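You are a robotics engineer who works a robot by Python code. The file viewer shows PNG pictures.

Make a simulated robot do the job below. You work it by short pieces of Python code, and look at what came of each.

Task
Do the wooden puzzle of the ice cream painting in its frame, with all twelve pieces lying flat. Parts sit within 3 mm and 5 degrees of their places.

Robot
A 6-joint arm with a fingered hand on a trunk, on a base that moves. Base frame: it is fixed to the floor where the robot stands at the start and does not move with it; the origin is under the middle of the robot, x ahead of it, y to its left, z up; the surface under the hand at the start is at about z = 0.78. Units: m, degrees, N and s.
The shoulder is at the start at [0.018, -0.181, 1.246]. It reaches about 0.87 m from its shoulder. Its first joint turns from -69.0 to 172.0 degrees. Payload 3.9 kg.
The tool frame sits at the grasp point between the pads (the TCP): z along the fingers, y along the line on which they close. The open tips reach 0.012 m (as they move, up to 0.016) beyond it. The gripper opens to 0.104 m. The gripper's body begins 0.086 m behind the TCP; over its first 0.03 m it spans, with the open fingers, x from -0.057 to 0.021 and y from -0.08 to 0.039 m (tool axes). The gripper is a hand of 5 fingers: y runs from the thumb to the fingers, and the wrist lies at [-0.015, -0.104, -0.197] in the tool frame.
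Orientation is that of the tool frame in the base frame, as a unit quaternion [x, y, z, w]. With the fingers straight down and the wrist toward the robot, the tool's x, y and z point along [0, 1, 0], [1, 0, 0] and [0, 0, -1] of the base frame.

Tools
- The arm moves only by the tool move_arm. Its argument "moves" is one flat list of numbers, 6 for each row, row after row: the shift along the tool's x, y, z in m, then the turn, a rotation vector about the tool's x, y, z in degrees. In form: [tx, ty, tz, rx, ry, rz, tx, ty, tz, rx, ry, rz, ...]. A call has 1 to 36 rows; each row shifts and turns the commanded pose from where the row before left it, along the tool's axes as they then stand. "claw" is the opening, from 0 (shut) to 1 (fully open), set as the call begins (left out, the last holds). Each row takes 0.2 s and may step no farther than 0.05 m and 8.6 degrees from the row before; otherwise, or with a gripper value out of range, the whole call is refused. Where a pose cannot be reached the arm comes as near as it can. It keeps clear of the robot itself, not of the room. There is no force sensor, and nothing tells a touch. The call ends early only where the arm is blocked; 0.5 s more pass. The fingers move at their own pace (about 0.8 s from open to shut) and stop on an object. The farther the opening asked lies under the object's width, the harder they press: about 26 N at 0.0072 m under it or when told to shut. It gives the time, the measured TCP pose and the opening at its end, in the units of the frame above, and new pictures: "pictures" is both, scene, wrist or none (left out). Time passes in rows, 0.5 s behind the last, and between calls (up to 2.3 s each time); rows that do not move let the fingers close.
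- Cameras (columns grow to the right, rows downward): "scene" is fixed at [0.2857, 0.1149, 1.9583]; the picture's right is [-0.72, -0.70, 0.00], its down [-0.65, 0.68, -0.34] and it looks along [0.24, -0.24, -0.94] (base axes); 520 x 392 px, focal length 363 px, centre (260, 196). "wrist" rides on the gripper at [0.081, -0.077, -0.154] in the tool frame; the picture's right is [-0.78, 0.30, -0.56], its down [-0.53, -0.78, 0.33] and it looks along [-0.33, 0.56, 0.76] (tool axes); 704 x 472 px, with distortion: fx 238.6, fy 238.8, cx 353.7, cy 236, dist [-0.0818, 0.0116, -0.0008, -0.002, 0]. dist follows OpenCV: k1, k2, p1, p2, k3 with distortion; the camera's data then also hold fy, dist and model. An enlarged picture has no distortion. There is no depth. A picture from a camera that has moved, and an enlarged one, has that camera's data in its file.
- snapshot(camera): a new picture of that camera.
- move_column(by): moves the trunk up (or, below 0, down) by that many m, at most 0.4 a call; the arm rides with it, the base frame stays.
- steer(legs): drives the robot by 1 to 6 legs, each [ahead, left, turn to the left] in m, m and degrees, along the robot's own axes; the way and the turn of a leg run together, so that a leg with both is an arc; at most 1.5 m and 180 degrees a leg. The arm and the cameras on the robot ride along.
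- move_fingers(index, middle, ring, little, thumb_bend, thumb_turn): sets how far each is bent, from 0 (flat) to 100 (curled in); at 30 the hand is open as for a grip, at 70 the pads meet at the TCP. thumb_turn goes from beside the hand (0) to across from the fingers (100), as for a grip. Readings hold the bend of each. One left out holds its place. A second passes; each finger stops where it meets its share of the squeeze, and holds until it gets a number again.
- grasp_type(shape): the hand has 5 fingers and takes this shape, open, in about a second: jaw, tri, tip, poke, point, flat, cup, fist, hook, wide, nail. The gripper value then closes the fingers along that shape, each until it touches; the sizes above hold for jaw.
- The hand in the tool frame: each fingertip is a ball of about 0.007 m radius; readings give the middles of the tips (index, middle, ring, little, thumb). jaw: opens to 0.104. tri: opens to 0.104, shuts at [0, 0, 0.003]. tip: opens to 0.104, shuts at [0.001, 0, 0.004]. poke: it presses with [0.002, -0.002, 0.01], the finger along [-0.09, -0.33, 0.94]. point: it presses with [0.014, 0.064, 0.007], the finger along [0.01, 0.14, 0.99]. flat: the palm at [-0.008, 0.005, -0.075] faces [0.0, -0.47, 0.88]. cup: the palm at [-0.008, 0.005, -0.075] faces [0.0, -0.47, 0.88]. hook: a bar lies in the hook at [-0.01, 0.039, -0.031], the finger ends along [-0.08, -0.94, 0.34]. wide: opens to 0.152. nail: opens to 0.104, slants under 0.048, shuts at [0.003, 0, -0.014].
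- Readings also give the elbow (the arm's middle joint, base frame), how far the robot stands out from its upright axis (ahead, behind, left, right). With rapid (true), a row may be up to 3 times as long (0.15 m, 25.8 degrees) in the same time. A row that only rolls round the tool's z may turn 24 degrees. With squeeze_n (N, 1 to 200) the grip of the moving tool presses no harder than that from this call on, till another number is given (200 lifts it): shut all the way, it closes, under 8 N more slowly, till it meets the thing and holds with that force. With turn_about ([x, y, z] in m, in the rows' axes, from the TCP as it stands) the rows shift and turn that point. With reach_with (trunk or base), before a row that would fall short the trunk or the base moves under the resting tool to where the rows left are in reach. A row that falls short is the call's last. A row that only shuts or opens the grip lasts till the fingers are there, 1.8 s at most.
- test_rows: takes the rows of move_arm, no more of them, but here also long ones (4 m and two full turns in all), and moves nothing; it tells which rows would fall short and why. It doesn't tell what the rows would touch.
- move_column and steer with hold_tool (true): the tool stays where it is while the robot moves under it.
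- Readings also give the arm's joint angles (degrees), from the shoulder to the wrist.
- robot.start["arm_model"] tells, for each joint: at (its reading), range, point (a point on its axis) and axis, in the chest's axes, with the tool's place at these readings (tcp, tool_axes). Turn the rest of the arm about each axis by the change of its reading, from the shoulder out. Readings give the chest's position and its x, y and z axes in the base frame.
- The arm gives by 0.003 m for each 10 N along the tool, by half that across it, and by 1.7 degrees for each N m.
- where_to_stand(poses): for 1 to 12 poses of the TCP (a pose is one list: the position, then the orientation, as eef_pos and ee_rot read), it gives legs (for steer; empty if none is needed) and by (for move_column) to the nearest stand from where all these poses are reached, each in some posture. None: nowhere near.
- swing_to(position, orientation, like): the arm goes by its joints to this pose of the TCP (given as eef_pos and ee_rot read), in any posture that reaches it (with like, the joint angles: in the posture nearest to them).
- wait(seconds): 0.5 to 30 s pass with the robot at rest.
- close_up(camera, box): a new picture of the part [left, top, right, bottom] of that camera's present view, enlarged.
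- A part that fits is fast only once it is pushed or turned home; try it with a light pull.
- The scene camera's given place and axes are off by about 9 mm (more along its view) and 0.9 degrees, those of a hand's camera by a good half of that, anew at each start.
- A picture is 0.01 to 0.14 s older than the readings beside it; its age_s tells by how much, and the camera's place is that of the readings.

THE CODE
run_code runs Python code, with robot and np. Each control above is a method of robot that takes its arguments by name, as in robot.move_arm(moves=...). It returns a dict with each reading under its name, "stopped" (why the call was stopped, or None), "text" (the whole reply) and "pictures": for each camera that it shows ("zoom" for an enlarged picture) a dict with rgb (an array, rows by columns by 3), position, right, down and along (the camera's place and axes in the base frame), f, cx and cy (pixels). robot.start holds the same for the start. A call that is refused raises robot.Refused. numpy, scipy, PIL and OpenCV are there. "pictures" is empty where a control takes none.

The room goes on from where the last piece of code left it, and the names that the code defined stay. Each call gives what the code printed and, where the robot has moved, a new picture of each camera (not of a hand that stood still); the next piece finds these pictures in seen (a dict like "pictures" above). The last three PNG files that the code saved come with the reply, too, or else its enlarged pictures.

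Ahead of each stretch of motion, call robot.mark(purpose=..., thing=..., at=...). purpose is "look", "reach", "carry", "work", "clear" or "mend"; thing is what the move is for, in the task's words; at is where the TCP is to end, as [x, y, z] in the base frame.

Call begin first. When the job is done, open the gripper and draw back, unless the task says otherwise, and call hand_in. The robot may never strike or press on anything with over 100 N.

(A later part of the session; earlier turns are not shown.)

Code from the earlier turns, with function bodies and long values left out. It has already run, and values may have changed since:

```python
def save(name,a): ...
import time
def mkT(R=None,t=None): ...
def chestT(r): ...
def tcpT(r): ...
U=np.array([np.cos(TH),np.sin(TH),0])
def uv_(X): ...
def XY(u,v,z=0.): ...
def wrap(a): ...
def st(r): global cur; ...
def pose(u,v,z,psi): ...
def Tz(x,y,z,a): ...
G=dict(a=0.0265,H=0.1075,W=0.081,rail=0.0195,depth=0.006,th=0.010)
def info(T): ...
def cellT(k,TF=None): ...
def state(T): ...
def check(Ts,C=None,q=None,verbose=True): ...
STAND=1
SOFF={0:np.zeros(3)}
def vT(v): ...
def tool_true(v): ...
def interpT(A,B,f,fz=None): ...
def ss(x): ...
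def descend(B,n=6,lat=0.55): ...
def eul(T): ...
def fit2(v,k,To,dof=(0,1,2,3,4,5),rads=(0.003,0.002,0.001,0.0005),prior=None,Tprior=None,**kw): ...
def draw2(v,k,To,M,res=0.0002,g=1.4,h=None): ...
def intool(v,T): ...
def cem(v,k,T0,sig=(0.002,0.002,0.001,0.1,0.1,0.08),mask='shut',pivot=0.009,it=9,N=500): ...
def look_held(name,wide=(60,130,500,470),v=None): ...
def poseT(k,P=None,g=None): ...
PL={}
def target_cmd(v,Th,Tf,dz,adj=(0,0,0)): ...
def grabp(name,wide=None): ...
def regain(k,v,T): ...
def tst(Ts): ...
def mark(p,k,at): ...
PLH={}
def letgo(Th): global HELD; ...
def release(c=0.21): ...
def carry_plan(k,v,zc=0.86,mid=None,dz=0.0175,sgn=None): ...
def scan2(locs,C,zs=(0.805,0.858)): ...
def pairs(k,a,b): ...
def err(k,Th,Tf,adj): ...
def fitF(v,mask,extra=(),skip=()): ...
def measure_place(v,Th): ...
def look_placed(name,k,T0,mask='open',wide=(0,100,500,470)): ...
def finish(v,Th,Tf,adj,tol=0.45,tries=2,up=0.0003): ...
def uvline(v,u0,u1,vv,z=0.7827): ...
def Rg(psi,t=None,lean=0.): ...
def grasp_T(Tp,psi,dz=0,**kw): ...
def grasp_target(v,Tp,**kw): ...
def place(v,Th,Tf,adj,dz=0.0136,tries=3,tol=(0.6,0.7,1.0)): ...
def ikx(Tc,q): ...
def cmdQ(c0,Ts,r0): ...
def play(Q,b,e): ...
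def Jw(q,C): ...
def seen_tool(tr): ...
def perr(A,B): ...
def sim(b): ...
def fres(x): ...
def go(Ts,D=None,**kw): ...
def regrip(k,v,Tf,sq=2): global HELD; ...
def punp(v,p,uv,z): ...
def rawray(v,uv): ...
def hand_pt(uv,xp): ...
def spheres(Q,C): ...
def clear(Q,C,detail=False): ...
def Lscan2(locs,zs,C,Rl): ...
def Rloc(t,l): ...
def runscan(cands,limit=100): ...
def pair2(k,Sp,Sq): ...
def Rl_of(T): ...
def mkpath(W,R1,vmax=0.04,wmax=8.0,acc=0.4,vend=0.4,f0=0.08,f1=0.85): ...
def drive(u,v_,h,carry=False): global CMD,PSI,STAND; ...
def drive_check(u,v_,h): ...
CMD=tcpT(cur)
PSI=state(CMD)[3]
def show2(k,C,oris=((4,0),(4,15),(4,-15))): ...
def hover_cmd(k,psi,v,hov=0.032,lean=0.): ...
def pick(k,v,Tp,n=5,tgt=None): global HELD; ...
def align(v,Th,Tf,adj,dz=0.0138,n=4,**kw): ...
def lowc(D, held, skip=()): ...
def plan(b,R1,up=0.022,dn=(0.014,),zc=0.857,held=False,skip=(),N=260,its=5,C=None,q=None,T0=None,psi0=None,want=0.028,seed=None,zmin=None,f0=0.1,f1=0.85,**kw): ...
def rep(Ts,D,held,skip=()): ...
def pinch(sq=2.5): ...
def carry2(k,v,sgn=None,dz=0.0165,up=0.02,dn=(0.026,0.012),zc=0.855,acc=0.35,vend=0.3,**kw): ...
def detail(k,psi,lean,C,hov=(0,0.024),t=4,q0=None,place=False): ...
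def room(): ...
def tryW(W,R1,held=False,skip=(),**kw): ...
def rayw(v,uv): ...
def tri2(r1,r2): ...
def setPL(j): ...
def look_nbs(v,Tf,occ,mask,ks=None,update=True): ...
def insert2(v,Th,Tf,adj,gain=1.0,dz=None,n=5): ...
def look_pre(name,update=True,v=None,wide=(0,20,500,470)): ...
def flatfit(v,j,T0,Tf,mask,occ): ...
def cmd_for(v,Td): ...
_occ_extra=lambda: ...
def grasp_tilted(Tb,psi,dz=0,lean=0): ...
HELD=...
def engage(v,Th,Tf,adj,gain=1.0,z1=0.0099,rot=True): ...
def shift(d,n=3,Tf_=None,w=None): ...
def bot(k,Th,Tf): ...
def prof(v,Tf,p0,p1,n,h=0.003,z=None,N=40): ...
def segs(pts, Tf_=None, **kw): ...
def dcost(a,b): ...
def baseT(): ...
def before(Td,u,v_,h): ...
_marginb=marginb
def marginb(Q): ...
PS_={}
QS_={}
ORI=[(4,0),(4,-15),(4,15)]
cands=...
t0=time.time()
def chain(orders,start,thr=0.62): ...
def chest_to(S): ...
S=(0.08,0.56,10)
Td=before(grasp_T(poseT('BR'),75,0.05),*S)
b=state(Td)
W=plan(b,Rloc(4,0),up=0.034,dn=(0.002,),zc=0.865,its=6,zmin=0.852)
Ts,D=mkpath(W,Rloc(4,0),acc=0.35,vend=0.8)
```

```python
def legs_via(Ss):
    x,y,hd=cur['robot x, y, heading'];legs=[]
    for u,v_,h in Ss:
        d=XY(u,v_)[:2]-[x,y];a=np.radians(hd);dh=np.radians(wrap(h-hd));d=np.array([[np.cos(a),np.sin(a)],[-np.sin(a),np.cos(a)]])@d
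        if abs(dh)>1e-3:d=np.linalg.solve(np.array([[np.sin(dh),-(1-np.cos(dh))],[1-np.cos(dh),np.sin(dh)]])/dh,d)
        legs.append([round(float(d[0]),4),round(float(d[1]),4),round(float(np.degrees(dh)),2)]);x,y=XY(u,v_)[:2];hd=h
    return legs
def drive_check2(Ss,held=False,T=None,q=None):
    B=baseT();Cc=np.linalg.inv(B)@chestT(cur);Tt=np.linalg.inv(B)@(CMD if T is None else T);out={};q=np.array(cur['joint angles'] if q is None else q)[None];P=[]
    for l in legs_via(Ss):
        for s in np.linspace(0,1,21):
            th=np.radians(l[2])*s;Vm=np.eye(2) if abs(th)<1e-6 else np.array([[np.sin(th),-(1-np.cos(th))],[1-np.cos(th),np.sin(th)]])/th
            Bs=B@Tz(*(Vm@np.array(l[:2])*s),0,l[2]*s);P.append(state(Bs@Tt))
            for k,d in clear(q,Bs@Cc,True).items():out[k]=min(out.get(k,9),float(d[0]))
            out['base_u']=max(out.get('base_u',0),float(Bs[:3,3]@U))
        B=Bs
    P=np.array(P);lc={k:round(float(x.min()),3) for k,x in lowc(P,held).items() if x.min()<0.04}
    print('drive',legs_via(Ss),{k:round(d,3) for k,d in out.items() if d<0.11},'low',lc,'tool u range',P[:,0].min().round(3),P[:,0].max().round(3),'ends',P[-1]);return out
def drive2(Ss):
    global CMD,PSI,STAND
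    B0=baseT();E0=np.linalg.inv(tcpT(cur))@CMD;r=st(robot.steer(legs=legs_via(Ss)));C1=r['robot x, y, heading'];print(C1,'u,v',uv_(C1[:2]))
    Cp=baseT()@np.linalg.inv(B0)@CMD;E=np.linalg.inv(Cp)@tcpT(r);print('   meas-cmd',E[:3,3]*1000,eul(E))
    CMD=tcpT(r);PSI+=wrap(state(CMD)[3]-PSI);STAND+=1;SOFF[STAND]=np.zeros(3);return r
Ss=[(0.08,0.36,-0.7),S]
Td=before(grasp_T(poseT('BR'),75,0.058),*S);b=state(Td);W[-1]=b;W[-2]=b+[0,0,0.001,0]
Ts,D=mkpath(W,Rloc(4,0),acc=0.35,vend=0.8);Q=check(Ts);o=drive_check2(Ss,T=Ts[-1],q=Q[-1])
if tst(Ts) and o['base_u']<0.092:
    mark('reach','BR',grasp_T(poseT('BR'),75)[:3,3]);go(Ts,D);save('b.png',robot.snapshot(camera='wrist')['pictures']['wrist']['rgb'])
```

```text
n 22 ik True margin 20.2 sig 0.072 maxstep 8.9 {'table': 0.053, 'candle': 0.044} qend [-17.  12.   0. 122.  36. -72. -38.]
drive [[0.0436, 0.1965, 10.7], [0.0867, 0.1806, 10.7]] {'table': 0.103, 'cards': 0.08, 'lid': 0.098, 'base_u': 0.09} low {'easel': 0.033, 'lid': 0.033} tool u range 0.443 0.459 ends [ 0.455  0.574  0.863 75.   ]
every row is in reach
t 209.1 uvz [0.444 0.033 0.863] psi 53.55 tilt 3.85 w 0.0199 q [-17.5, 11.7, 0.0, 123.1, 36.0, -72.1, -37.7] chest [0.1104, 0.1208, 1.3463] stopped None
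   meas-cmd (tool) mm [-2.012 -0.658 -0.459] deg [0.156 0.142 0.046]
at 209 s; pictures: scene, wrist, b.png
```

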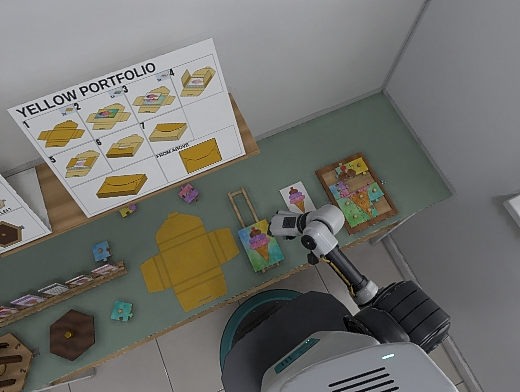

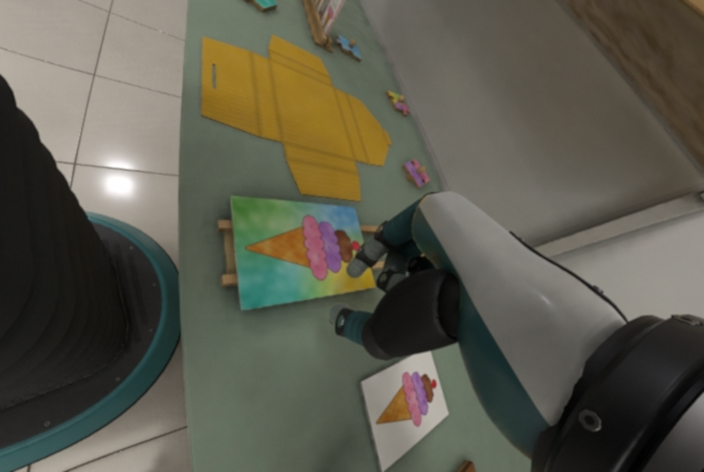

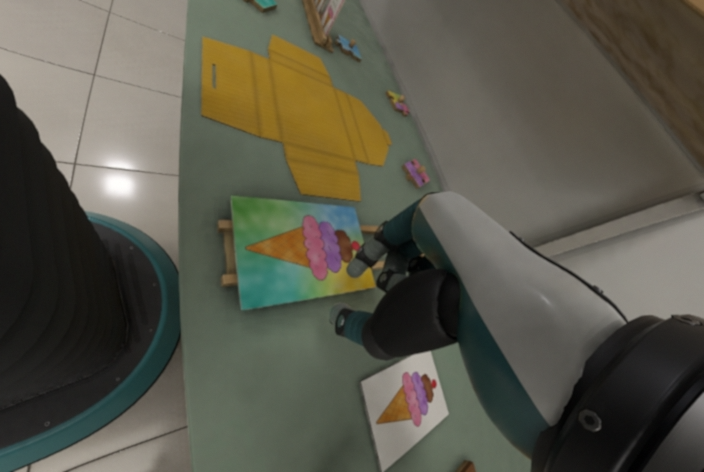

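```python
drive2(Ss)
def look_find(k,wide=(60,100,500,470),sig=0.005):
    v=grabp('hov'+k,wide);res=[]
    for i in range(3):
        T0=cem(v,k,poseT(k),sig=(sig,sig,0.001,0.005,0.005,0.04),mask='open',it=9);T0=Tz(T0[0,3],T0[1,3],G['zp'],eul(T0)[2])
        T,M,r_,sd=fit2(v,k,T0,dof=(0,1,2,5),mask='open',prior=np.array([0.004,0.004,0.002,1,1,1]),rads=(0.0015,0.001,0.0005));res.append(((np.abs(r_)<0.15).sum(),T,M,r_))
    _,T,M,r_=max(res,key=lambda x:x[0]);regain(k,v,T)
    print('piece',info(T),'map',info(poseT(k)),[int(x[0]) for x in res],np.median(np.abs(r_)).round(3),'in tool',intool(v,T));return v,T,M
v,Tp,M=look_find('BR');save('a.png',draw2(v,'BR',Tp,M))
```

```text
t 212.6 uvz [0.452 0.575 0.863] psi 74.85 tilt 4.17 w 0.0199 q [-17.7, 12.1, 0.0, 123.0, 36.5, -71.5, -37.7] chest [0.243, 0.4893, 1.3472] stopped None
[0.2731, 0.4972, 10.2] u,v [0.077 0.562]
   meas-cmd [-0.203 -1.876 -0.143] [-0.169  0.131  0.349]
piece [455.9  573.8  789.9  144.32] map [454.5  572.7  791.5  144.31] [122, 122, 122] 0.021 in tool [-4.141 -6.054 72.792]
at 213 s; pictures: scene, wrist, a.png
```

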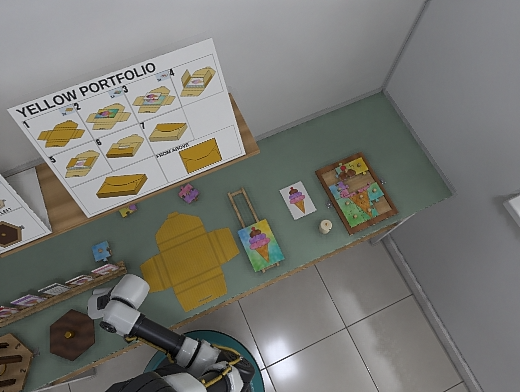

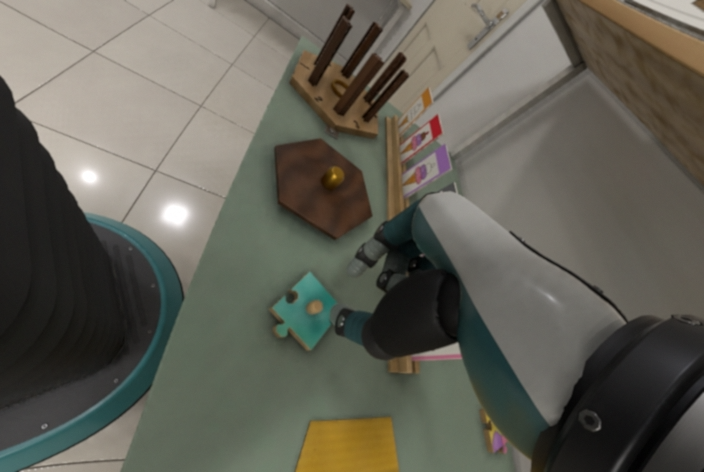

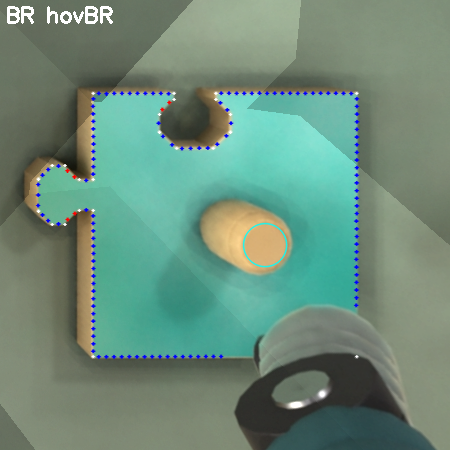

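```python
Tp2=Tp.copy();c=vT(v)[:3,3];dd=Tp[:3,3]-c;Tp2[:3,3]=c+dd*(0.7905-c[2])/dd[2]
B=grasp_target(v,Tp2);tst(descend(B,6,0.55))
v,Th,M=pick('BR',v,Tp2,n=6);save('a.png',draw2(v,'BR',Th,M));save('b.png',v['tiles'][0]['rgb'])
```

```text
every row is in reach
t 214.2 uvz [0.455 0.574 0.804] psi 74.97 tilt 3.96 w 0.0199 q [-16.9, 9.9, 0.0, 111.9, 37.2, -63.9, -45.4] chest [0.2429, 0.4892, 1.3472] stopped None
   meas-cmd (tool) mm [ 0.195 -0.192 -0.391] deg [ 0.103 -0.178 -0.125]
at: knob in tool [-0.085 -0.413  3.309] [np.int64(103), np.int64(103)] 0.029
t 215.3 uvz [0.455 0.574 0.804] psi 74.86 tilt 3.92 w 0.0074 q [-16.9, 9.9, 0.0, 112.0, 37.2, -63.9, -45.4] chest [0.243, 0.4891, 1.3472] stopped None
[66.0, 95.0, 97.0, 99.0, 66.0, 100.0] [  1.3  10.2   3.6   0.3 -13.2   2.7]
held [456.   573.1  792.4  148.05] tilt [-1.27  -0.977] 122 0.019 sd [0.057 0.095 0.167 0.12  0.129 0.063] 
 slip [-0.116  0.507  0.805] [-1.279 -0.993  3.785] in tool [ 0.017 -1.544 11.945] axis [-0.792  2.562]
at 215 s; pictures: scene, wrist, a.png, b.png
```

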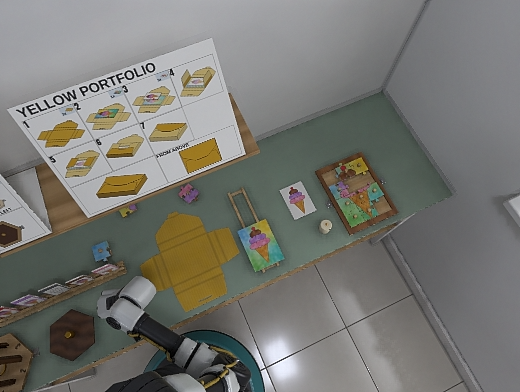

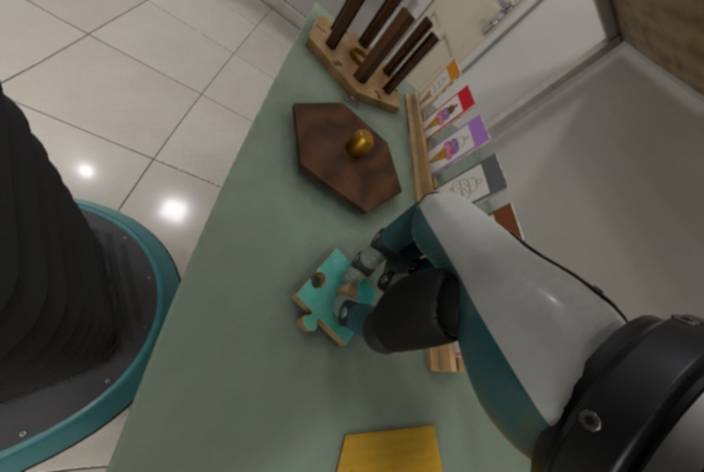

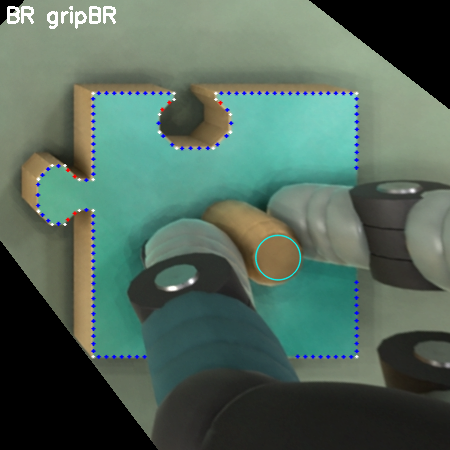

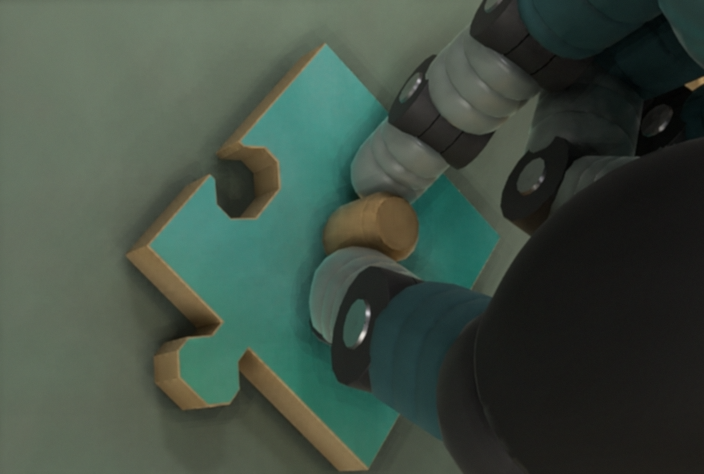

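```python
S=(0.085,0.35,-20);a=state(CMD);a[3]=PSI
W=[a+[0,0,0.025,0],a+[0.003,-0.008,0.06,-3],(0.49,0.49,0.872,50),(0.51,0.43,0.872,32)]
Ts,D,Q=tryW(W,Rl_of(CMD),held=True,acc=0.35,vend=0.8);o=drive_check2([S],True,T=Ts[-1],q=Q[-1]);print(D.round(3))
if tst(Ts) and o['base_u']<0.092:
    mark('carry','BR',cellT('BR')[:3,3]+[0,0,0.0155]);go(Ts,D);drive2([S])
    v,Th,M=look_held('drvBR',wide=None);HELD['Tc']=np.linalg.inv(vT(v))@Th;HELD['T']=np.linalg.inv(tool_true(v))@Th;save('a.png',draw2(v,'BR',Th,M))
```

```text
n 10 ik True margin 17.8 sig 0.064 maxstep 10.5 {'table': 0.046} qend [-36.  37.   0. 122.  12. -43.  27.]
    {}
drive [[-0.0515, -0.2082, -30.2]] {'cards': 0.079, 'base_u': 0.095} low {'easel': 0.03} tool u range 0.393 0.51 ends [0.393 0.018 0.872 1.8  ]
[[ 0.456  0.574  0.816 74.706]
 [ 0.458  0.567  0.84  72.744]
 [ 0.465  0.549  0.857 67.267]
 [ 0.474  0.528  0.864 61.111]
 [ 0.482  0.507  0.868 54.86 ]
 [ 0.49   0.486  0.87  48.563]
 [ 0.498  0.464  0.871 42.247]
 [ 0.504  0.447  0.872 36.999]
 [ 0.508  0.435  0.872 33.558]
 [ 0.51   0.43   0.872 32.   ]]
every row is in reach
at 215 s; pictures: scene, wrist
```

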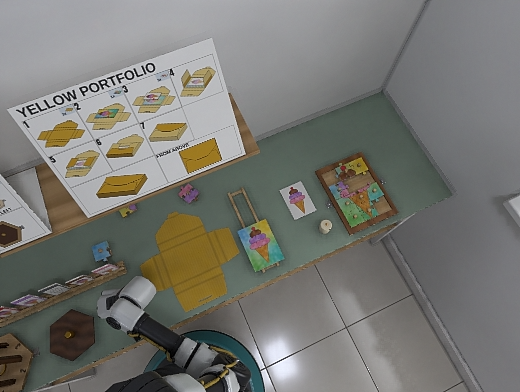

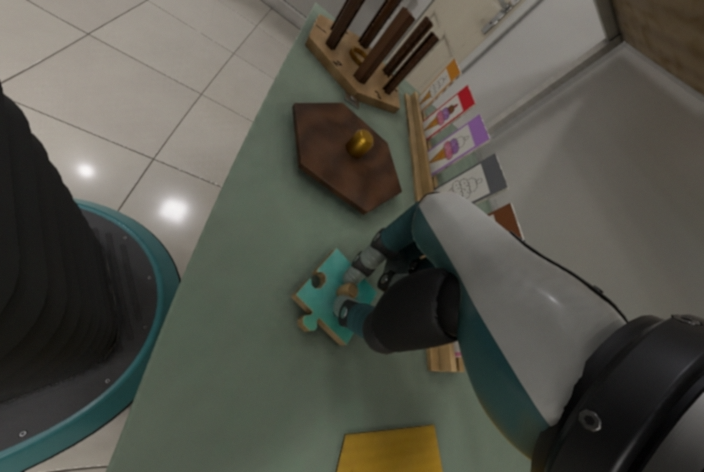

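```python
S=(0.08,0.35,-20);o=drive_check2([S],True,T=Ts[-1],q=Q[-1])
if o['base_u']<0.094:
    mark('carry','BR',cellT('BR')[:3,3]+[0,0,0.0155]);go(Ts,D);drive2([S])
    v,Th,M=look_held('drvBR',wide=None);HELD['Tc']=np.linalg.inv(vT(v))@Th;HELD['T']=np.linalg.inv(tool_true(v))@Th;save('a.png',draw2(v,'BR',Th,M))
    Ts,D,B=carry2('BR',v,up=0,zc=0.87,zmin=0.84,dz=0.0185,dn=(0.035,0.015));print(D[-5:].round(4));tst(Ts)
```

```text
drive [[-0.0564, -0.2068, -30.2]] {'cards': 0.079, 'base_u': 0.092} low {'easel': 0.03} tool u range 0.388 0.51 ends [0.388 0.018 0.872 1.8  ]
t 217.8 uvz [0.509 0.428 0.872] psi 31.96 tilt 4.31 w 0.0074 q [-36.6, 37.5, 0.0, 122.5, 11.3, -42.6, 27.8] chest [0.2427, 0.4884, 1.3463] stopped None
   meas-cmd (tool) mm [-0.743 -1.787 -0.226] deg [-0.26   0.086  0.039]
t 220.2 uvz [0.388 0.017 0.873] psi 1.54 tilt 4.01 w 0.0074 q [-36.2, 37.0, 0.0, 122.8, 11.4, -43.5, 27.2] chest [0.1708, 0.3065, 1.3464] stopped None
[0.1969, 0.298, -20.1] u,v [0.077 0.349]
   meas-cmd [ 0.892  3.886 -1.029] [ 0.055 -0.216  0.16 ]
held [386.4  16.3 861.8  73.8] tilt [-1.502 -1.351] 122 0.017 sd [0.057 0.095 0.167 0.12  0.131 0.064] 
 slip [-0.019  0.01  -0.164] [-0.215 -0.422 -0.908] in tool [ 0.005 -1.567 12.108] axis [-1.128  2.229]
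plan cost 1.44 margin 24.1 clear 0.045 sig 0.060 low 0.014 len 13.9
n 19 ik True margin 21.2 sig 0.061 maxstep 6.4 {'candle': 0.046} qend [ -0.  45.   0.  58.   9. -49.  72.]
{'candle': 0.014, 'M2': 0.017, 'R2': 0.006, 'BM': 0.006, 'frame': 0.002}
[[  0.392   0.008   0.874  -0.157]
 [  0.412  -0.039   0.874  -8.673]
 [  0.431  -0.095   0.874 -18.929]
 [  0.443  -0.152   0.872 -29.398]
 [  0.444  -0.21    0.87  -39.738]
 [  0.436  -0.265   0.868 -50.563]
 [  0.423  -0.305   0.864 -60.867]
 [  0.411  -0.33    0.857 -68.886]
 [  0.405  -0.343   0.839 -73.061]
 [  0.404  -0.344   0.824 -73.251]]
[[  0.411  -0.33    0.857 -68.886]
 [  0.407  -0.339   0.85  -71.702]
 [  0.405  -0.343   0.839 -73.061]
 [  0.404  -0.344   0.829 -73.246]
 [  0.404  -0.344   0.824 -73.251]]
every row is in reach
at 220 s; pictures: scene, wrist, a.png
```

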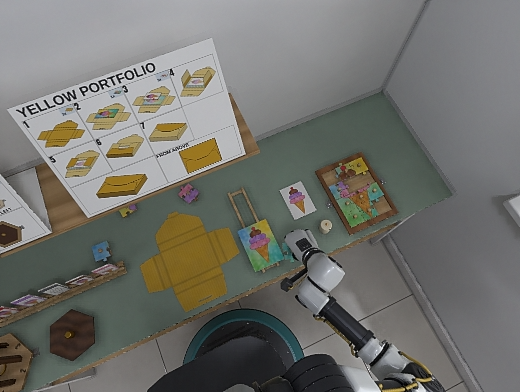

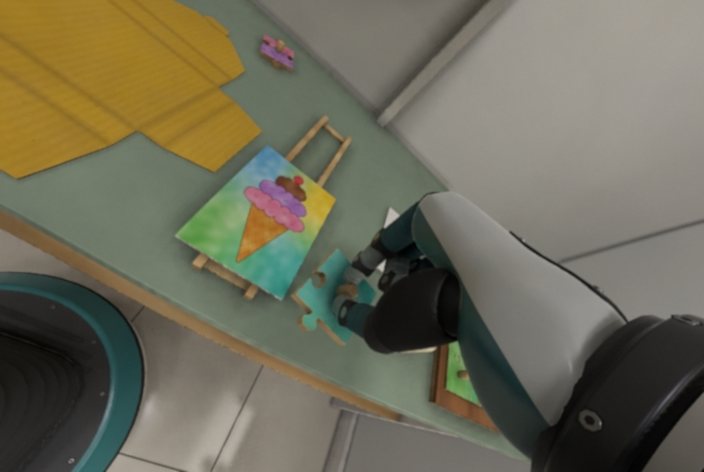

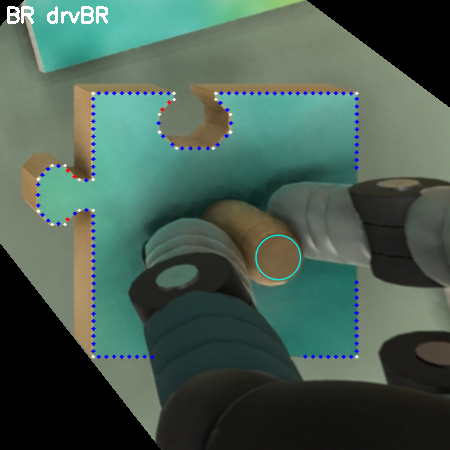

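```python
go(Ts,D);v,Th,Tf,adj=look_pre('preBR');print(err('BR',Th,Tf,adj));bot('BR',Th,Tf)
```

```text
t 224.9 uvz [ 0.403 -0.346  0.824] psi -73.00 tilt 2.31 w 0.0074 q [-2.3, 45.7, 0.0, 60.2, 9.3, -49.4, 73.6] chest [0.1696, 0.3034, 1.3473] stopped None
   meas-cmd (tool) mm [-1.711  1.937  0.206] deg [ 0.127  0.179 -0.258]
held [ 401.8  -344.9   812.5    -0.33] tilt [ 0.254 -0.039] 119 0.022 sd [0.058 0.097 0.17  0.121 0.133 0.066] 
 slip [0.101 0.157 0.24 ] [ 0.005 -0.007  0.42 ] in tool [ 0.145 -1.676 11.861] axis [-1.136  2.231]
   F scores [21353, 11934, 9807, 9332, 7840] frame [ 483.1  -292.3   794.7    -0.94] [ 0.04  -0.001] 206 0.021 sd [0.059 0.043 0.031]
PIECE in cell: mm [ 0.268 -0.071 17.749] deg [ 0.214 -0.037  0.6  ]
   TR [-0.11 -0.36  0.01] 149 0.109;   L1 [0.71 0.45 0.52] 130 0.055;   L2 [-0.12  0.29  0.16] 165 0.063;   R2* [ 1.05 -0.02  0.84] 159 0.037;   BL [0.32 0.15 0.03] 118 0.016;   TM [-0.38  0.14 -0.33] 171 0.05;   M2* [0.53 0.05 0.15] 159 0.071;   BM* [ 0.74 -0.25 -0.64] 151 0.039;
aim [ 0.536 -0.359 -0.082] gaps there {'F': 0.82, 'R2': 0.74, 'BM': 0.94} now {'F': 0.91, 'R2': 0.14, 'BM': 0.37}
(array([-0.264,  0.307,  0.683]), array([ 0.214, -0.037]), np.float64(17.748754637650798))
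>> bottom [ 0.27 -0.04  8.95] eul [ 0.21 -0.04  0.6 ] tool [ 0.71 -0.12 25.92]
at 225 s; pictures: scene, wrist, a.png
```

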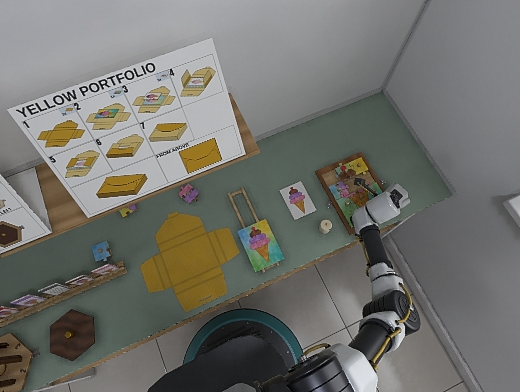

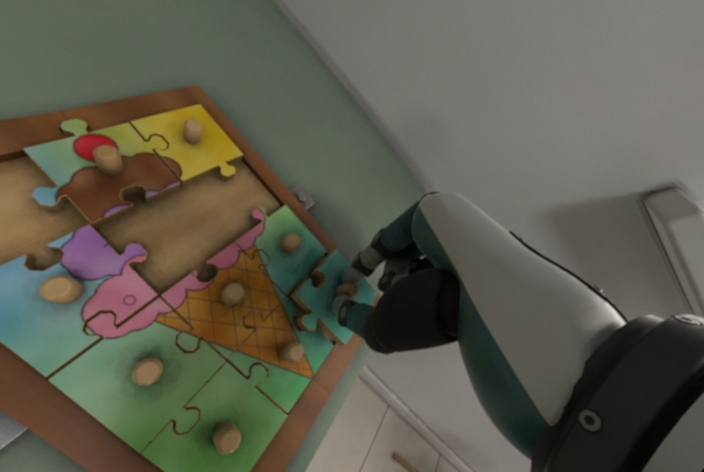

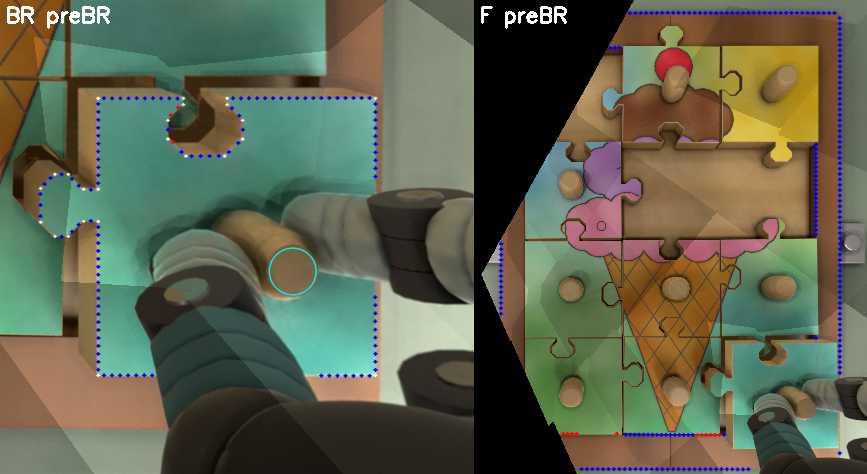

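```python
def approach(v,Th,Tf,adj,dz=0.0132,n=3):
    B=target_cmd(v,Th,Tf,dz,adj);Ts=[interpT(CMD,B,min(1,s*1.4),ss(s)*0.5+s*0.5) for s in np.linspace(0,1,n+1)[1:]];return go(Ts)
approach(v,Th,Tf,adj);v,Th,Tf,adj=look_pre('pre2BR');print(err('BR',Th,Tf,adj));bot('BR',Th,Tf)
```

```text
t 225.9 uvz [ 0.403 -0.345  0.82 ] psi -73.57 tilt 2.41 w 0.0074 q [-1.2, 44.9, 0.0, 58.7, 8.2, -49.1, 73.8] chest [0.1696, 0.3033, 1.3473] stopped None
   meas-cmd (tool) mm [-1.785  0.347 -0.595] deg [ 0.199  0.297 -0.366]
held [ 402.5  -344.7   807.5    -1.17] tilt [ 0.063 -0.067] 121 0.02 sd [0.058 0.096 0.17  0.121 0.132 0.065] 
 slip [ 0.002 -0.021 -0.024] [-0.048 -0.005  0.036] in tool [ 0.141 -1.657 11.885] axis [-1.127  2.184]
   F scores [21322, 10722, 9664, 9475] frame [ 484.3 -291.8  794.1   -1.1] [ 0.021 -0.026] 170 0.018 sd [0.071 0.048 0.034]
PIECE in cell: mm [-0.086 -0.739 13.392] deg [ 0.041 -0.041 -0.069]
   TR [-0.15 -0.37  0.03] 150 0.088;   L1 [0.57 0.47 0.55] 125 0.045;   L2 [-0.27  0.27  0.2 ] 165 0.058;   R2* [ 1.   -0.02  0.82] 158 0.028;   BL [0.18 0.11 0.08] 112 0.027;   TM [-0.44  0.17 -0.32] 171 0.043;   M2* [0.41 0.03 0.18] 155 0.065;   BM* [ 0.65 -0.28 -0.58] 153 0.045;
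aim [ 0.534 -0.379 -0.081] gaps there {'F': 0.81, 'R2': 0.73, 'BM': 0.94} now {'F': 0.46, 'R2': 0.19, 'BM': 0.41}
(array([-0.617, -0.357,  0.011]), array([ 0.041, -0.041]), np.float64(13.39199885737874))
>> bottom [-0.08 -0.73  4.59] eul [ 0.04 -0.04 -0.07] tool [ 0.35 -0.76 21.58]
at 226 s; pictures: scene, wrist, a.png
```

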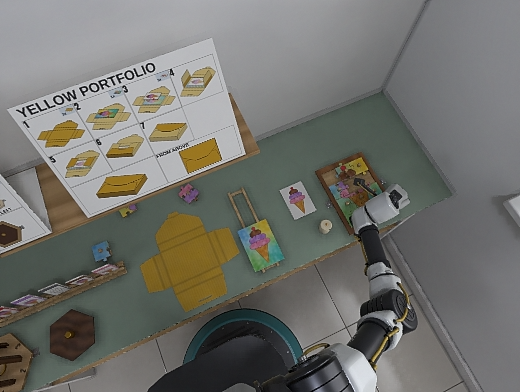

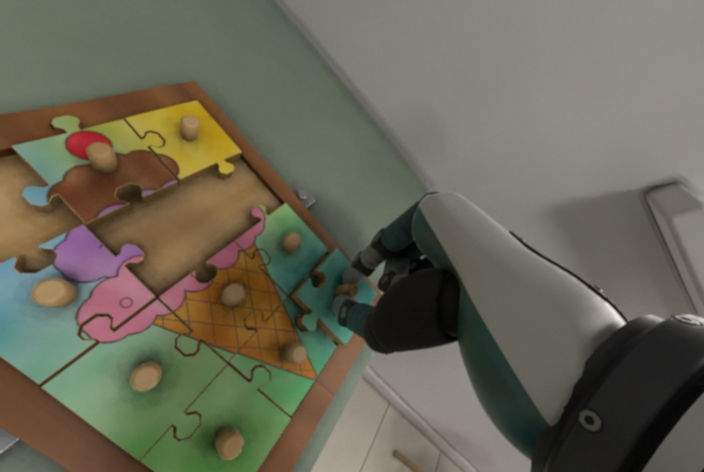

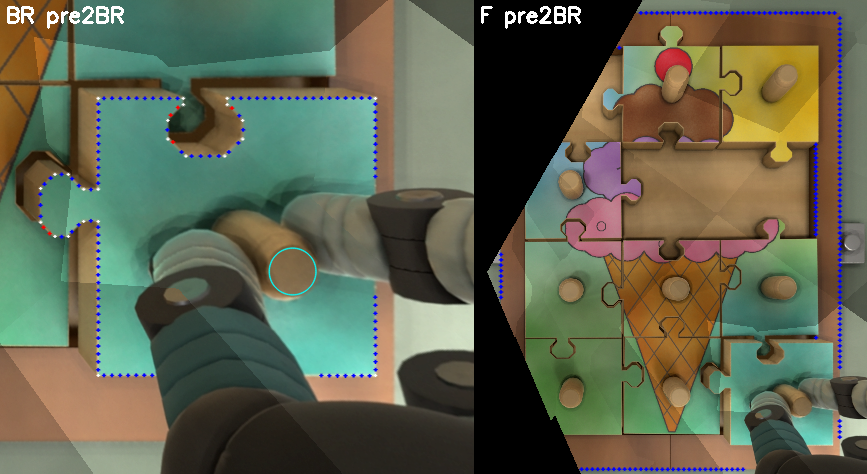

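```python
mark('work','BR',CMD[:3,3]-[0,0,0.010])
engage(v,Th,Tf,adj,gain=0.85,z1=0.0100);v,Th,Tf,adj=look_pre('engBR');print(err('BR',Th,Tf,adj));bot('BR',Th,Tf)
```

```text
t 226.7 uvz [ 0.404 -0.346  0.814] psi -73.68 tilt 2.52 w 0.0074 q [-0.7, 44.4, 0.0, 57.7, 7.6, -48.5, 73.6] chest [0.1695, 0.3034, 1.3473] stopped None
   meas-cmd (tool) mm [-2.055  2.255  2.102] deg [ 0.191  0.066 -0.257]
held [ 402.6  -343.1   803.7    -1.39] tilt [-0.027 -0.524] 122 0.02 sd [0.059 0.096 0.168 0.12  0.13  0.065] 
 slip [0.106 0.011 0.022] [ 0.027 -0.452 -0.27 ] in tool [ 0.245 -1.635 11.862] axis [-1.566  2.072]
   F scores [21207, 13564, 10114, 9963, 9673] frame [ 484.2  -290.9   794.2    -1.06] [-0.083 -0.057] 164 0.018 sd [0.076 0.052 0.034]
PIECE in cell: mm [0.012 0.058 9.49 ] deg [ 0.055 -0.467 -0.331]
   TR [-0.16 -0.37  0.04] 149 0.083;   L1 [0.56 0.49 0.55] 123 0.048;   L2 [-0.28  0.28  0.2 ] 165 0.061;   R2* [ 0.97 -0.    0.8 ] 159 0.025;   BL [0.18 0.13 0.08] 110 0.031;   TM [-0.46  0.18 -0.32] 171 0.042;   M2* [0.4  0.05 0.19] 157 0.067;   BM* [ 0.65 -0.24 -0.56] 153 0.053;
aim [ 0.527 -0.384 -0.089] gaps there {'F': 0.8, 'R2': 0.72, 'BM': 0.93} now {'F': 1.14, 'R2': 0.16, 'BM': 0.66}
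(array([-0.473,  0.446, -0.242]), array([ 0.055, -0.467]), np.float64(9.490377690025031))
>> bottom [0.08 0.07 0.69] eul [ 0.06 -0.47 -0.33] tool [ 0.35  0.03 17.66]
at 227 s; pictures: scene, wrist, a.png
```

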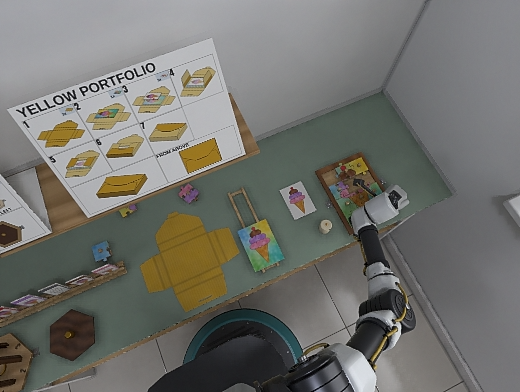

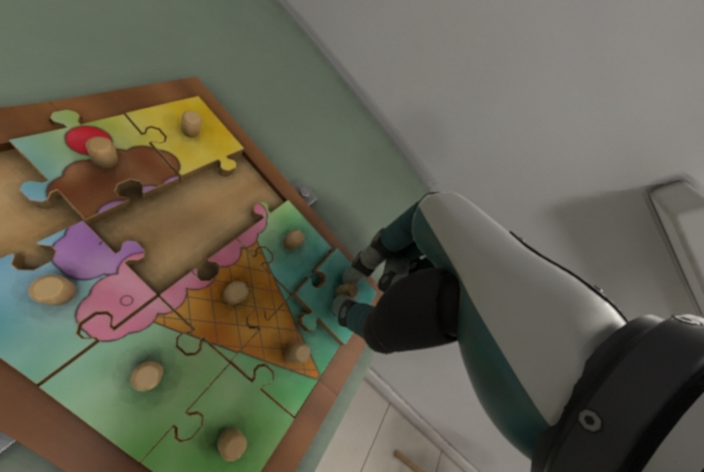

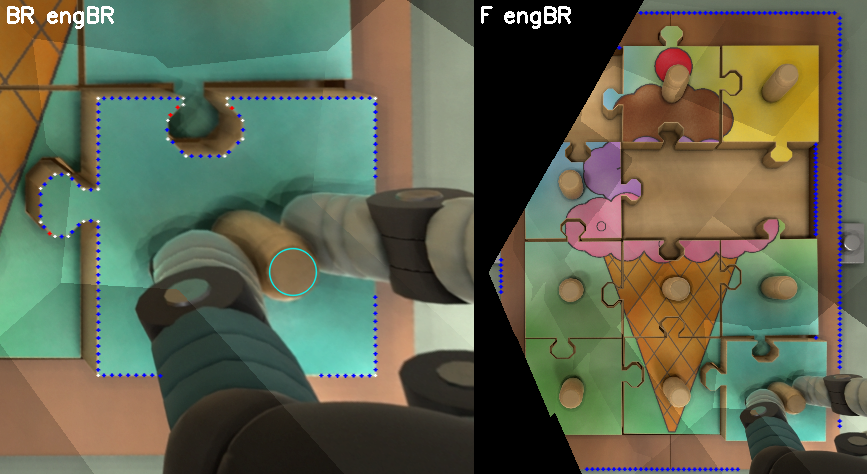

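```python
segs([(0.1,0.0,-6.2,0.15,4),(-1.15,0.35,-6.2,0.3,2)])
v,Th,Tf,adj=look_pre('inBR');bot('BR',Th,Tf)
```

```text
t 228.2 uvz [ 0.404 -0.346  0.809] psi -73.80 tilt 2.41 w 0.0074 q [0.0, 43.7, 0.0, 56.2, 6.9, -47.5, 73.5] chest [0.1696, 0.3034, 1.3473] stopped None
   meas-cmd (tool) mm [-0.47   2.221  0.564] deg [0.208 0.28  0.162]
held [ 401.4 -343.2  799.4   -1.7] tilt [ 0.167 -0.617] 120 0.015 sd [0.057 0.094 0.163 0.115 0.129 0.064] 
 slip [0.136 0.077 0.083] [ 0.071 -0.156 -0.42 ] in tool [ 0.395 -1.664 11.774] axis [-1.736  2.091]
   F scores [20085, 12999, 9437, 8870, 6742] frame [ 483.3  -291.2   795.5    -0.92] [ 0.022 -0.027] 189 0.025 sd [0.075 0.055 0.038]
PIECE in cell: mm [-0.348  0.42   4.006] deg [ 0.145 -0.591 -0.784]
   TR [-0.11 -0.39  0.01] 149 0.1;   L1 [0.74 0.45 0.49] 118 0.045;   L2 [-0.11  0.28  0.16] 165 0.066;   R2* [0.77 0.13 0.36] 166 0.03;   BL [0.32 0.15 0.03] 107 0.021;   TM [-0.36  0.12 -0.36] 168 0.055;   M2* [0.56 0.04 0.16] 159 0.08;   BM* [ 0.71 -0.22 -0.6 ] 160 0.042;
aim [ 0.496 -0.309 -0.067] gaps there {'F': 0.88, 'R2': 0.81, 'BM': 0.93} now {'F': 0.61, 'R2': -0.05, 'BM': 0.33}
>> bottom [-0.26  0.44 -4.79] eul [ 0.14 -0.59 -0.78] tool [-0.14  0.31 12.09]
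at 228 s; pictures: scene, wrist, a.png
```

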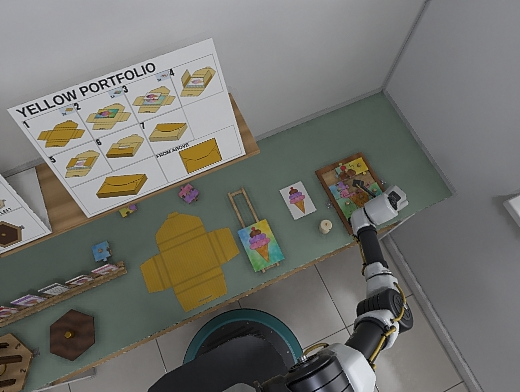

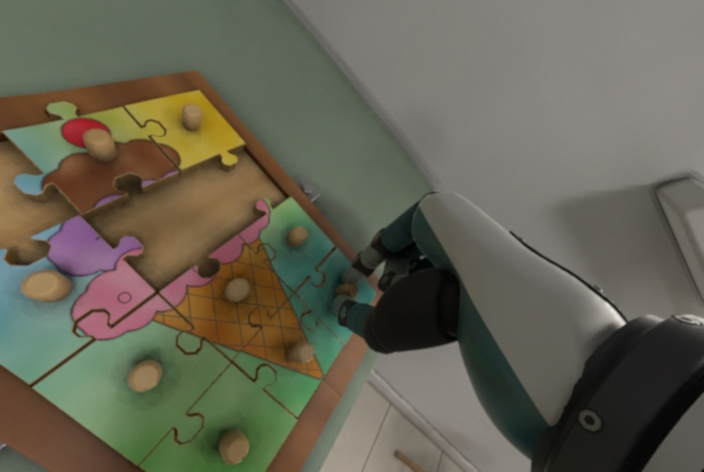

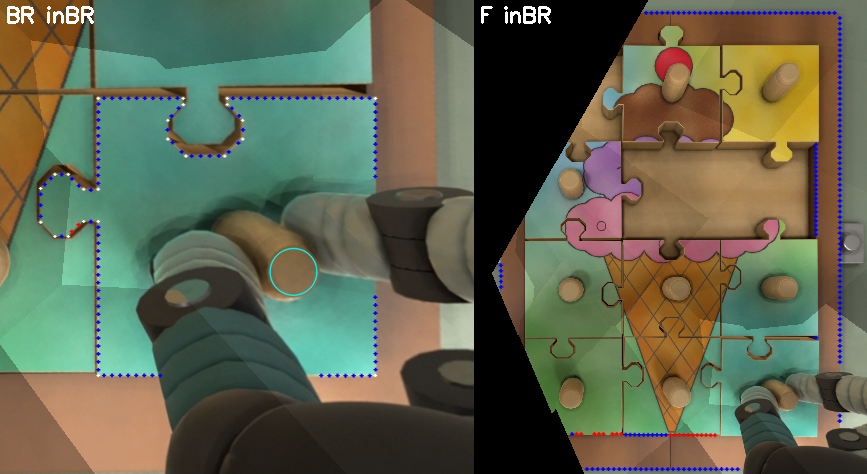

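```python
segs([(-0.95,0.0,-0.65,0.5,2)])
v,Th,Tf,adj=look_pre('in2BR');bot('BR',Th,Tf)
```

```text
t 228.8 uvz [ 0.403 -0.346  0.808] psi -73.33 tilt 2.67 w 0.0074 q [0.0, 43.5, 0.0, 56.0, 6.4, -47.2, 73.3] chest [0.1696, 0.3034, 1.3473] stopped None
   meas-cmd (tool) mm [-0.696  2.272  0.921] deg [ 0.085 -0.07   0.198]
held [ 402.   -344.4   797.7    -1.33] tilt [-0.181  0.102] 120 0.016 sd [0.056 0.094 0.164 0.116 0.13  0.064] 
 slip [-0.101  0.081  0.081] [0.031 0.534 0.028] in tool [ 0.322 -1.769 11.691] axis [-1.237  2.285]
   F scores [19344, 10304, 9083, 8744, 8129] frame [ 484.3  -292.    794.2    -0.85] [-0.116  0.092] 158 0.015 sd [0.083 0.057 0.038]
PIECE in cell: mm [-0.814  0.211  3.259] deg [-0.064  0.012 -0.476]
   TR [-0.14 -0.4   0.03] 151 0.085;   L1 [0.63 0.48 0.51] 115 0.049;   L2 [-0.22  0.29  0.18] 165 0.061;   R2* [0.54 0.21 0.22] 166 0.034;   BL [0.23 0.18 0.03] 106 0.03;   TM [-0.42  0.16 -0.33] 168 0.042;   M2* [0.48 0.03 0.16] 161 0.073;   BM* [ 0.49 -0.03 -0.84] 160 0.064;
aim [ 0.415 -0.205 -0.035] gaps there {'F': 1.0, 'R2': 0.83, 'BM': 0.86} now {'F': 0.19, 'R2': -0.11, 'BM': 0.2}
>> bottom [-0.82  0.2  -5.54] eul [-0.06  0.01 -0.48] tool [-0.5   0.06 11.26]
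at 229 s; pictures: scene, wrist, a.png
```

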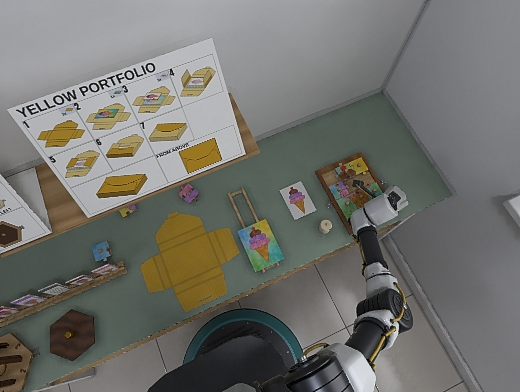

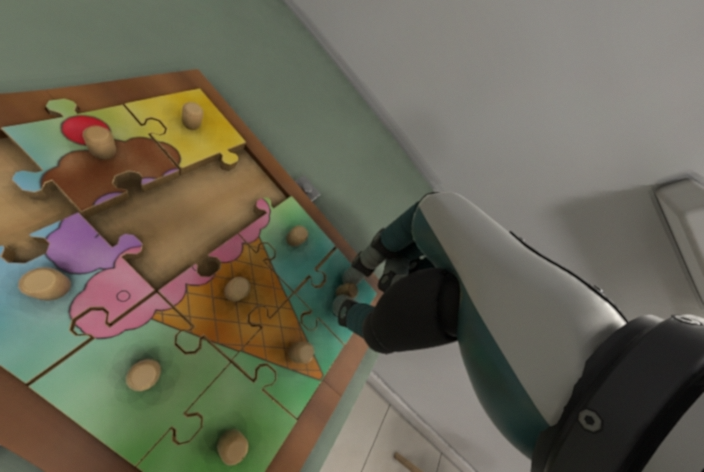

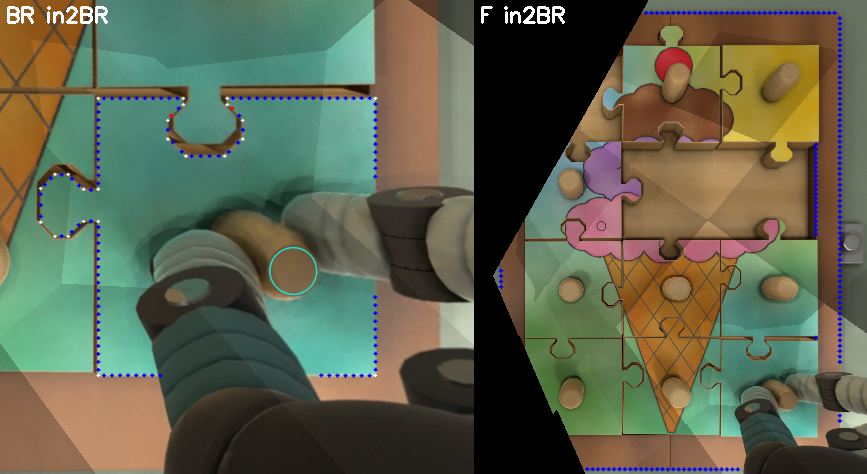

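```python
PLH['R2']=PLH['R2'][-1:];setPL('R2');PLH['BM']=PLH['BM'][-1:];setPL('BM')
v=letgo(Th);print(PLH['BR']);Tf=fitF(v,'open')[0];N=look_nbs(v,Tf,[(j,Tf@PL[j]) for j in PL],'open');room();save('a.png',v['tiles'][0]['rgb'])
for S in ((0.08,0.38,12),(0.08,0.42,12),(0.08,0.45,5),(0.08,0.38,20)):
    print(S)
    for psi in (50,60,70):detail('TL',psi,0,chest_to(S),hov=(0,0.024),q0=np.array([25,-5,0,60,20,-60,-50.]))
```

```text
t 230.0 uvz [ 0.402 -0.345  0.808] psi -73.21 tilt 2.73 w 0.021 q [-0.2, 43.5, 0.0, 56.2, 6.3, -47.2, 73.4] chest [0.1696, 0.3034, 1.3473] stopped None
   F scores [18526, 9353, 9134, 5075, 4326] free fit [-0.872  0.185  3.196] [-0.076 -0.072 -0.299] 0.016 | flat fit [-0.836  0.253] -0.31 0.022 108
[(array([-0.836,  0.253, -0.312]), 108)]
   F scores [20340, 10123, 9947, 5716, 4681]    TR* [ 0.01 -0.38  0.12] 119 0.071;   L1* [0.52 0.53 0.61] 115 0.039;   L2* [-0.35  0.28  0.26] 164 0.06;   R2* [0.46 0.25 0.2 ] 166 0.044;   BL* [0.1  0.05 0.2 ] 109 0.041;   TM* [-0.35  0.25 -0.28] 165 0.037;   M2* [ 0.44 -0.02  0.23] 162 0.073;   BM* [ 0.33 -0.01 -0.84] 148 0.062;   BR* [-0.84  0.25 -0.31] 108 0.022;
TL [ 0.32  0.27 -0.2 ] {'F': 0.81, 'L1': 0.48, 'TM': 0.64}
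M1 [ 0.16  0.28 -0.28] {'F': 43.88, 'TM': 0.53, 'L1': 0.45, 'M2': 0.56}
R1 [ 0.21 -0.05 -0.14] {'F': 1.11, 'TR': 0.7, 'R2': 0.65}
(0.08, 0.38, 12)
TL 50 0 ok m15 s0.078 {'cards': 0.023} | ok m14 s0.085 {'cards': 0.027} [ 26.  -4.   0.  63.   9. -50. -20.]
TL 60 0 ok m21 s0.076 {'cards': 0.028} | ok m20 s0.085 {'shelf': 0.026, 'cards': 0.033} [ 28.  -2.   0.  62.  19. -54. -33.]
TL 70 0 ok m23 s0.064 {'shelf': 0.029, 'cards': 0.033} | ok m23 s0.076 {'shelf': 0.009, 'cards': 0.038} [ 31.   0.   0.  58.  28. -58. -46.]
(0.08, 0.42, 12)
TL 50 0 ok m21 s0.082 {'cards': 0.023} | ok m20 s0.089 {'shelf': 0.04, 'cards': 0.027} [ 22.  -0.   0.  70.  13. -53. -21.]
TL 60 0 ok m25 s0.081 {'cards': 0.028} | ok m25 s0.088 {'shelf': 0.025, 'cards': 0.033} [ 24.   2.   0.  69.  23. -57. -34.]
TL 70 0 ok m27 s0.074 {'shelf': 0.029, 'cards': 0.033} | ok m27 s0.083 {'shelf': 0.009, 'cards': 0.038} [ 27.   4.   0.  65.  32. -61. -46.]
(0.08, 0.45, 5)
TL 50 0 ok m15 s0.083 {'cards': 0.023} | ok m14 s0.089 {'shelf': 0.037, 'cards': 0.027} [ 24.  -4.   0.  68.  14. -54. -28.]
TL 60 0 ok m20 s0.079 {'shelf': 0.038, 'cards': 0.028} | ok m19 s0.088 {'shelf': 0.018, 'cards': 0.033} [ 26.  -2.   0.  65.  24. -58. -40.]
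TL 70 0 ok m23 s0.068 {'shelf': 0.025, 'cards': 0.033} | ok m23 s0.079 {'shelf': 0.004, 'cards': 0.038} [ 30.   0.   0.  61.  31. -63. -52.]
(0.08, 0.38, 20)
TL 50 0 ok m26 s0.080 {'cards': 0.023} | ok m26 s0.087 {'cards': 0.027} [ 20.   3.   0.  72.  12. -52. -13.]
TL 60 0 ok m29 s0.080 {'cards': 0.028} | ok m29 s0.087 {'shelf': 0.032, 'cards': 0.033} [ 22.   6.   0.  71.  22. -55. -26.]
TL 70 0 ok m31 s0.076 {'shelf': 0.035, 'cards': 0.033} | ok m31 s0.084 {'shelf': 0.015, 'cards': 0.038} [ 24.   8.   0.  68.  32. -58. -39.]
at 230 s; pictures: scene, wrist, a.png
```

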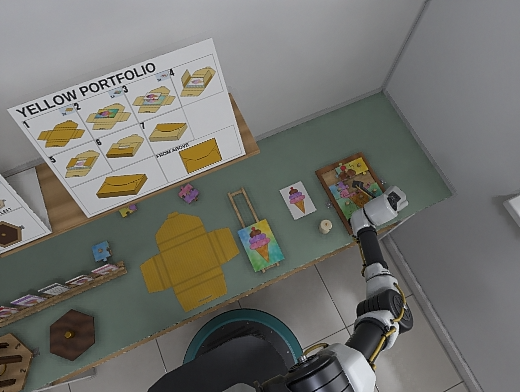

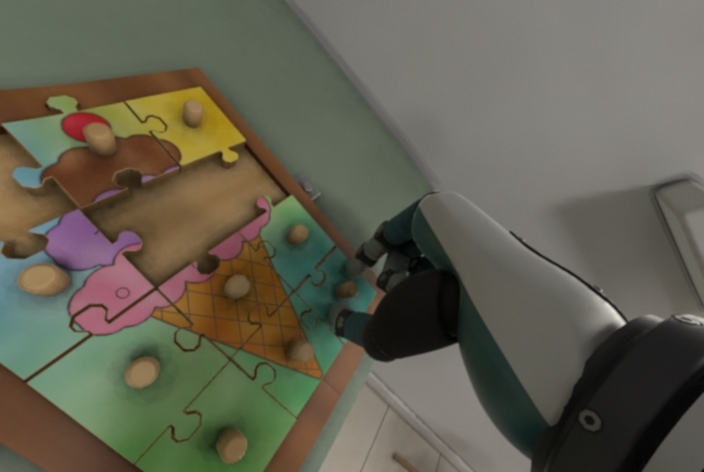

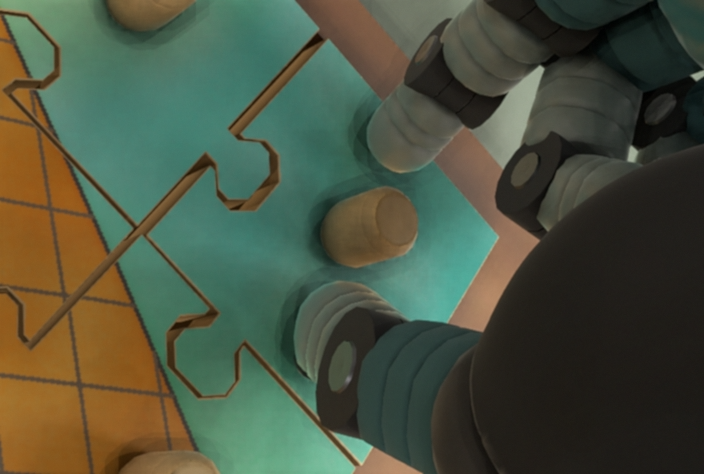

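```python
S=(0.078,0.38,20)
Td=before(pose(0.57,0.33,0.858,42)@mkT(Rloc(4,0)),*S);b=state(Td);print(b)
W=plan(b,Rloc(4,0),up=0.034,dn=(0.001,),zc=0.865,its=6,zmin=0.852)
Ts,D=mkpath(W,Rloc(4,0),acc=0.35,vend=0.8);rep(Ts,D,False);Q=check(Ts,verbose=False);o=drive_check2([S],T=Ts[-1],q=Q[-1]);tst(Ts)
T2=Tz(*XY(*S[:2])[:2],0,S[2])@np.linalg.inv(baseT())@Ts[-1];b2=state(grasp_T(poseT('TL'),58,0.022))
W2=plan(b2,Rloc(4,0),up=0,dn=(0.005,),zc=0.84,C=chest_to(S),q=Q[-1],T0=T2,psi0=42,skip=('TL',),zmin=0.83);print(np.round(W2,3))
```

```text
[ 0.422 -0.006  0.858  2.   ]
plan cost 1.42 margin 29.5 clear 0.034 sig 0.069 low 0.015 len 13.8
n 17 ik True margin 29.5 sig 0.069 maxstep 7.4 {'table': 0.052, 'candle': 0.034} qend [-28.  36.   0. 115.  19. -43.  19.]
{'candle': 0.015, 'R2': 0.014, 'BM': 0.013, 'BR': -0.016, 'frame': -0.001}
[[  0.403  -0.343   0.821 -73.113]
 [  0.416  -0.324   0.856 -66.078]
 [  0.435  -0.281   0.858 -54.176]
 [  0.449  -0.23    0.859 -43.27 ]
 [  0.457  -0.175   0.859 -32.762]
 [  0.458  -0.12    0.861 -22.306]
 [  0.448  -0.066   0.862 -11.755]
 [  0.431  -0.022   0.861  -2.055]
 [  0.422  -0.006   0.858   2.   ]]
drive [[0.0123, 0.0294, 40.0]] {'shelf': 0.08, 'table': 0.098, 'candle': 0.085, 'base_u': 0.08} low {'easel': 0.028} tool u range 0.422 0.57 ends [ 0.57   0.33   0.858 42.   ]
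every row is in reach
plan cost 0.86 margin 28.7 clear 0.031 sig 0.080 low 0.016 len 7.0
[[ 0.6    0.378  0.845 45.48 ]
 [ 0.641  0.456  0.832 48.736]
 [ 0.666  0.518  0.83  53.348]
 [ 0.665  0.574  0.832 58.   ]
 [ 0.665  0.574  0.827 58.   ]]
at 230 s; pictures: scene, wrist
```

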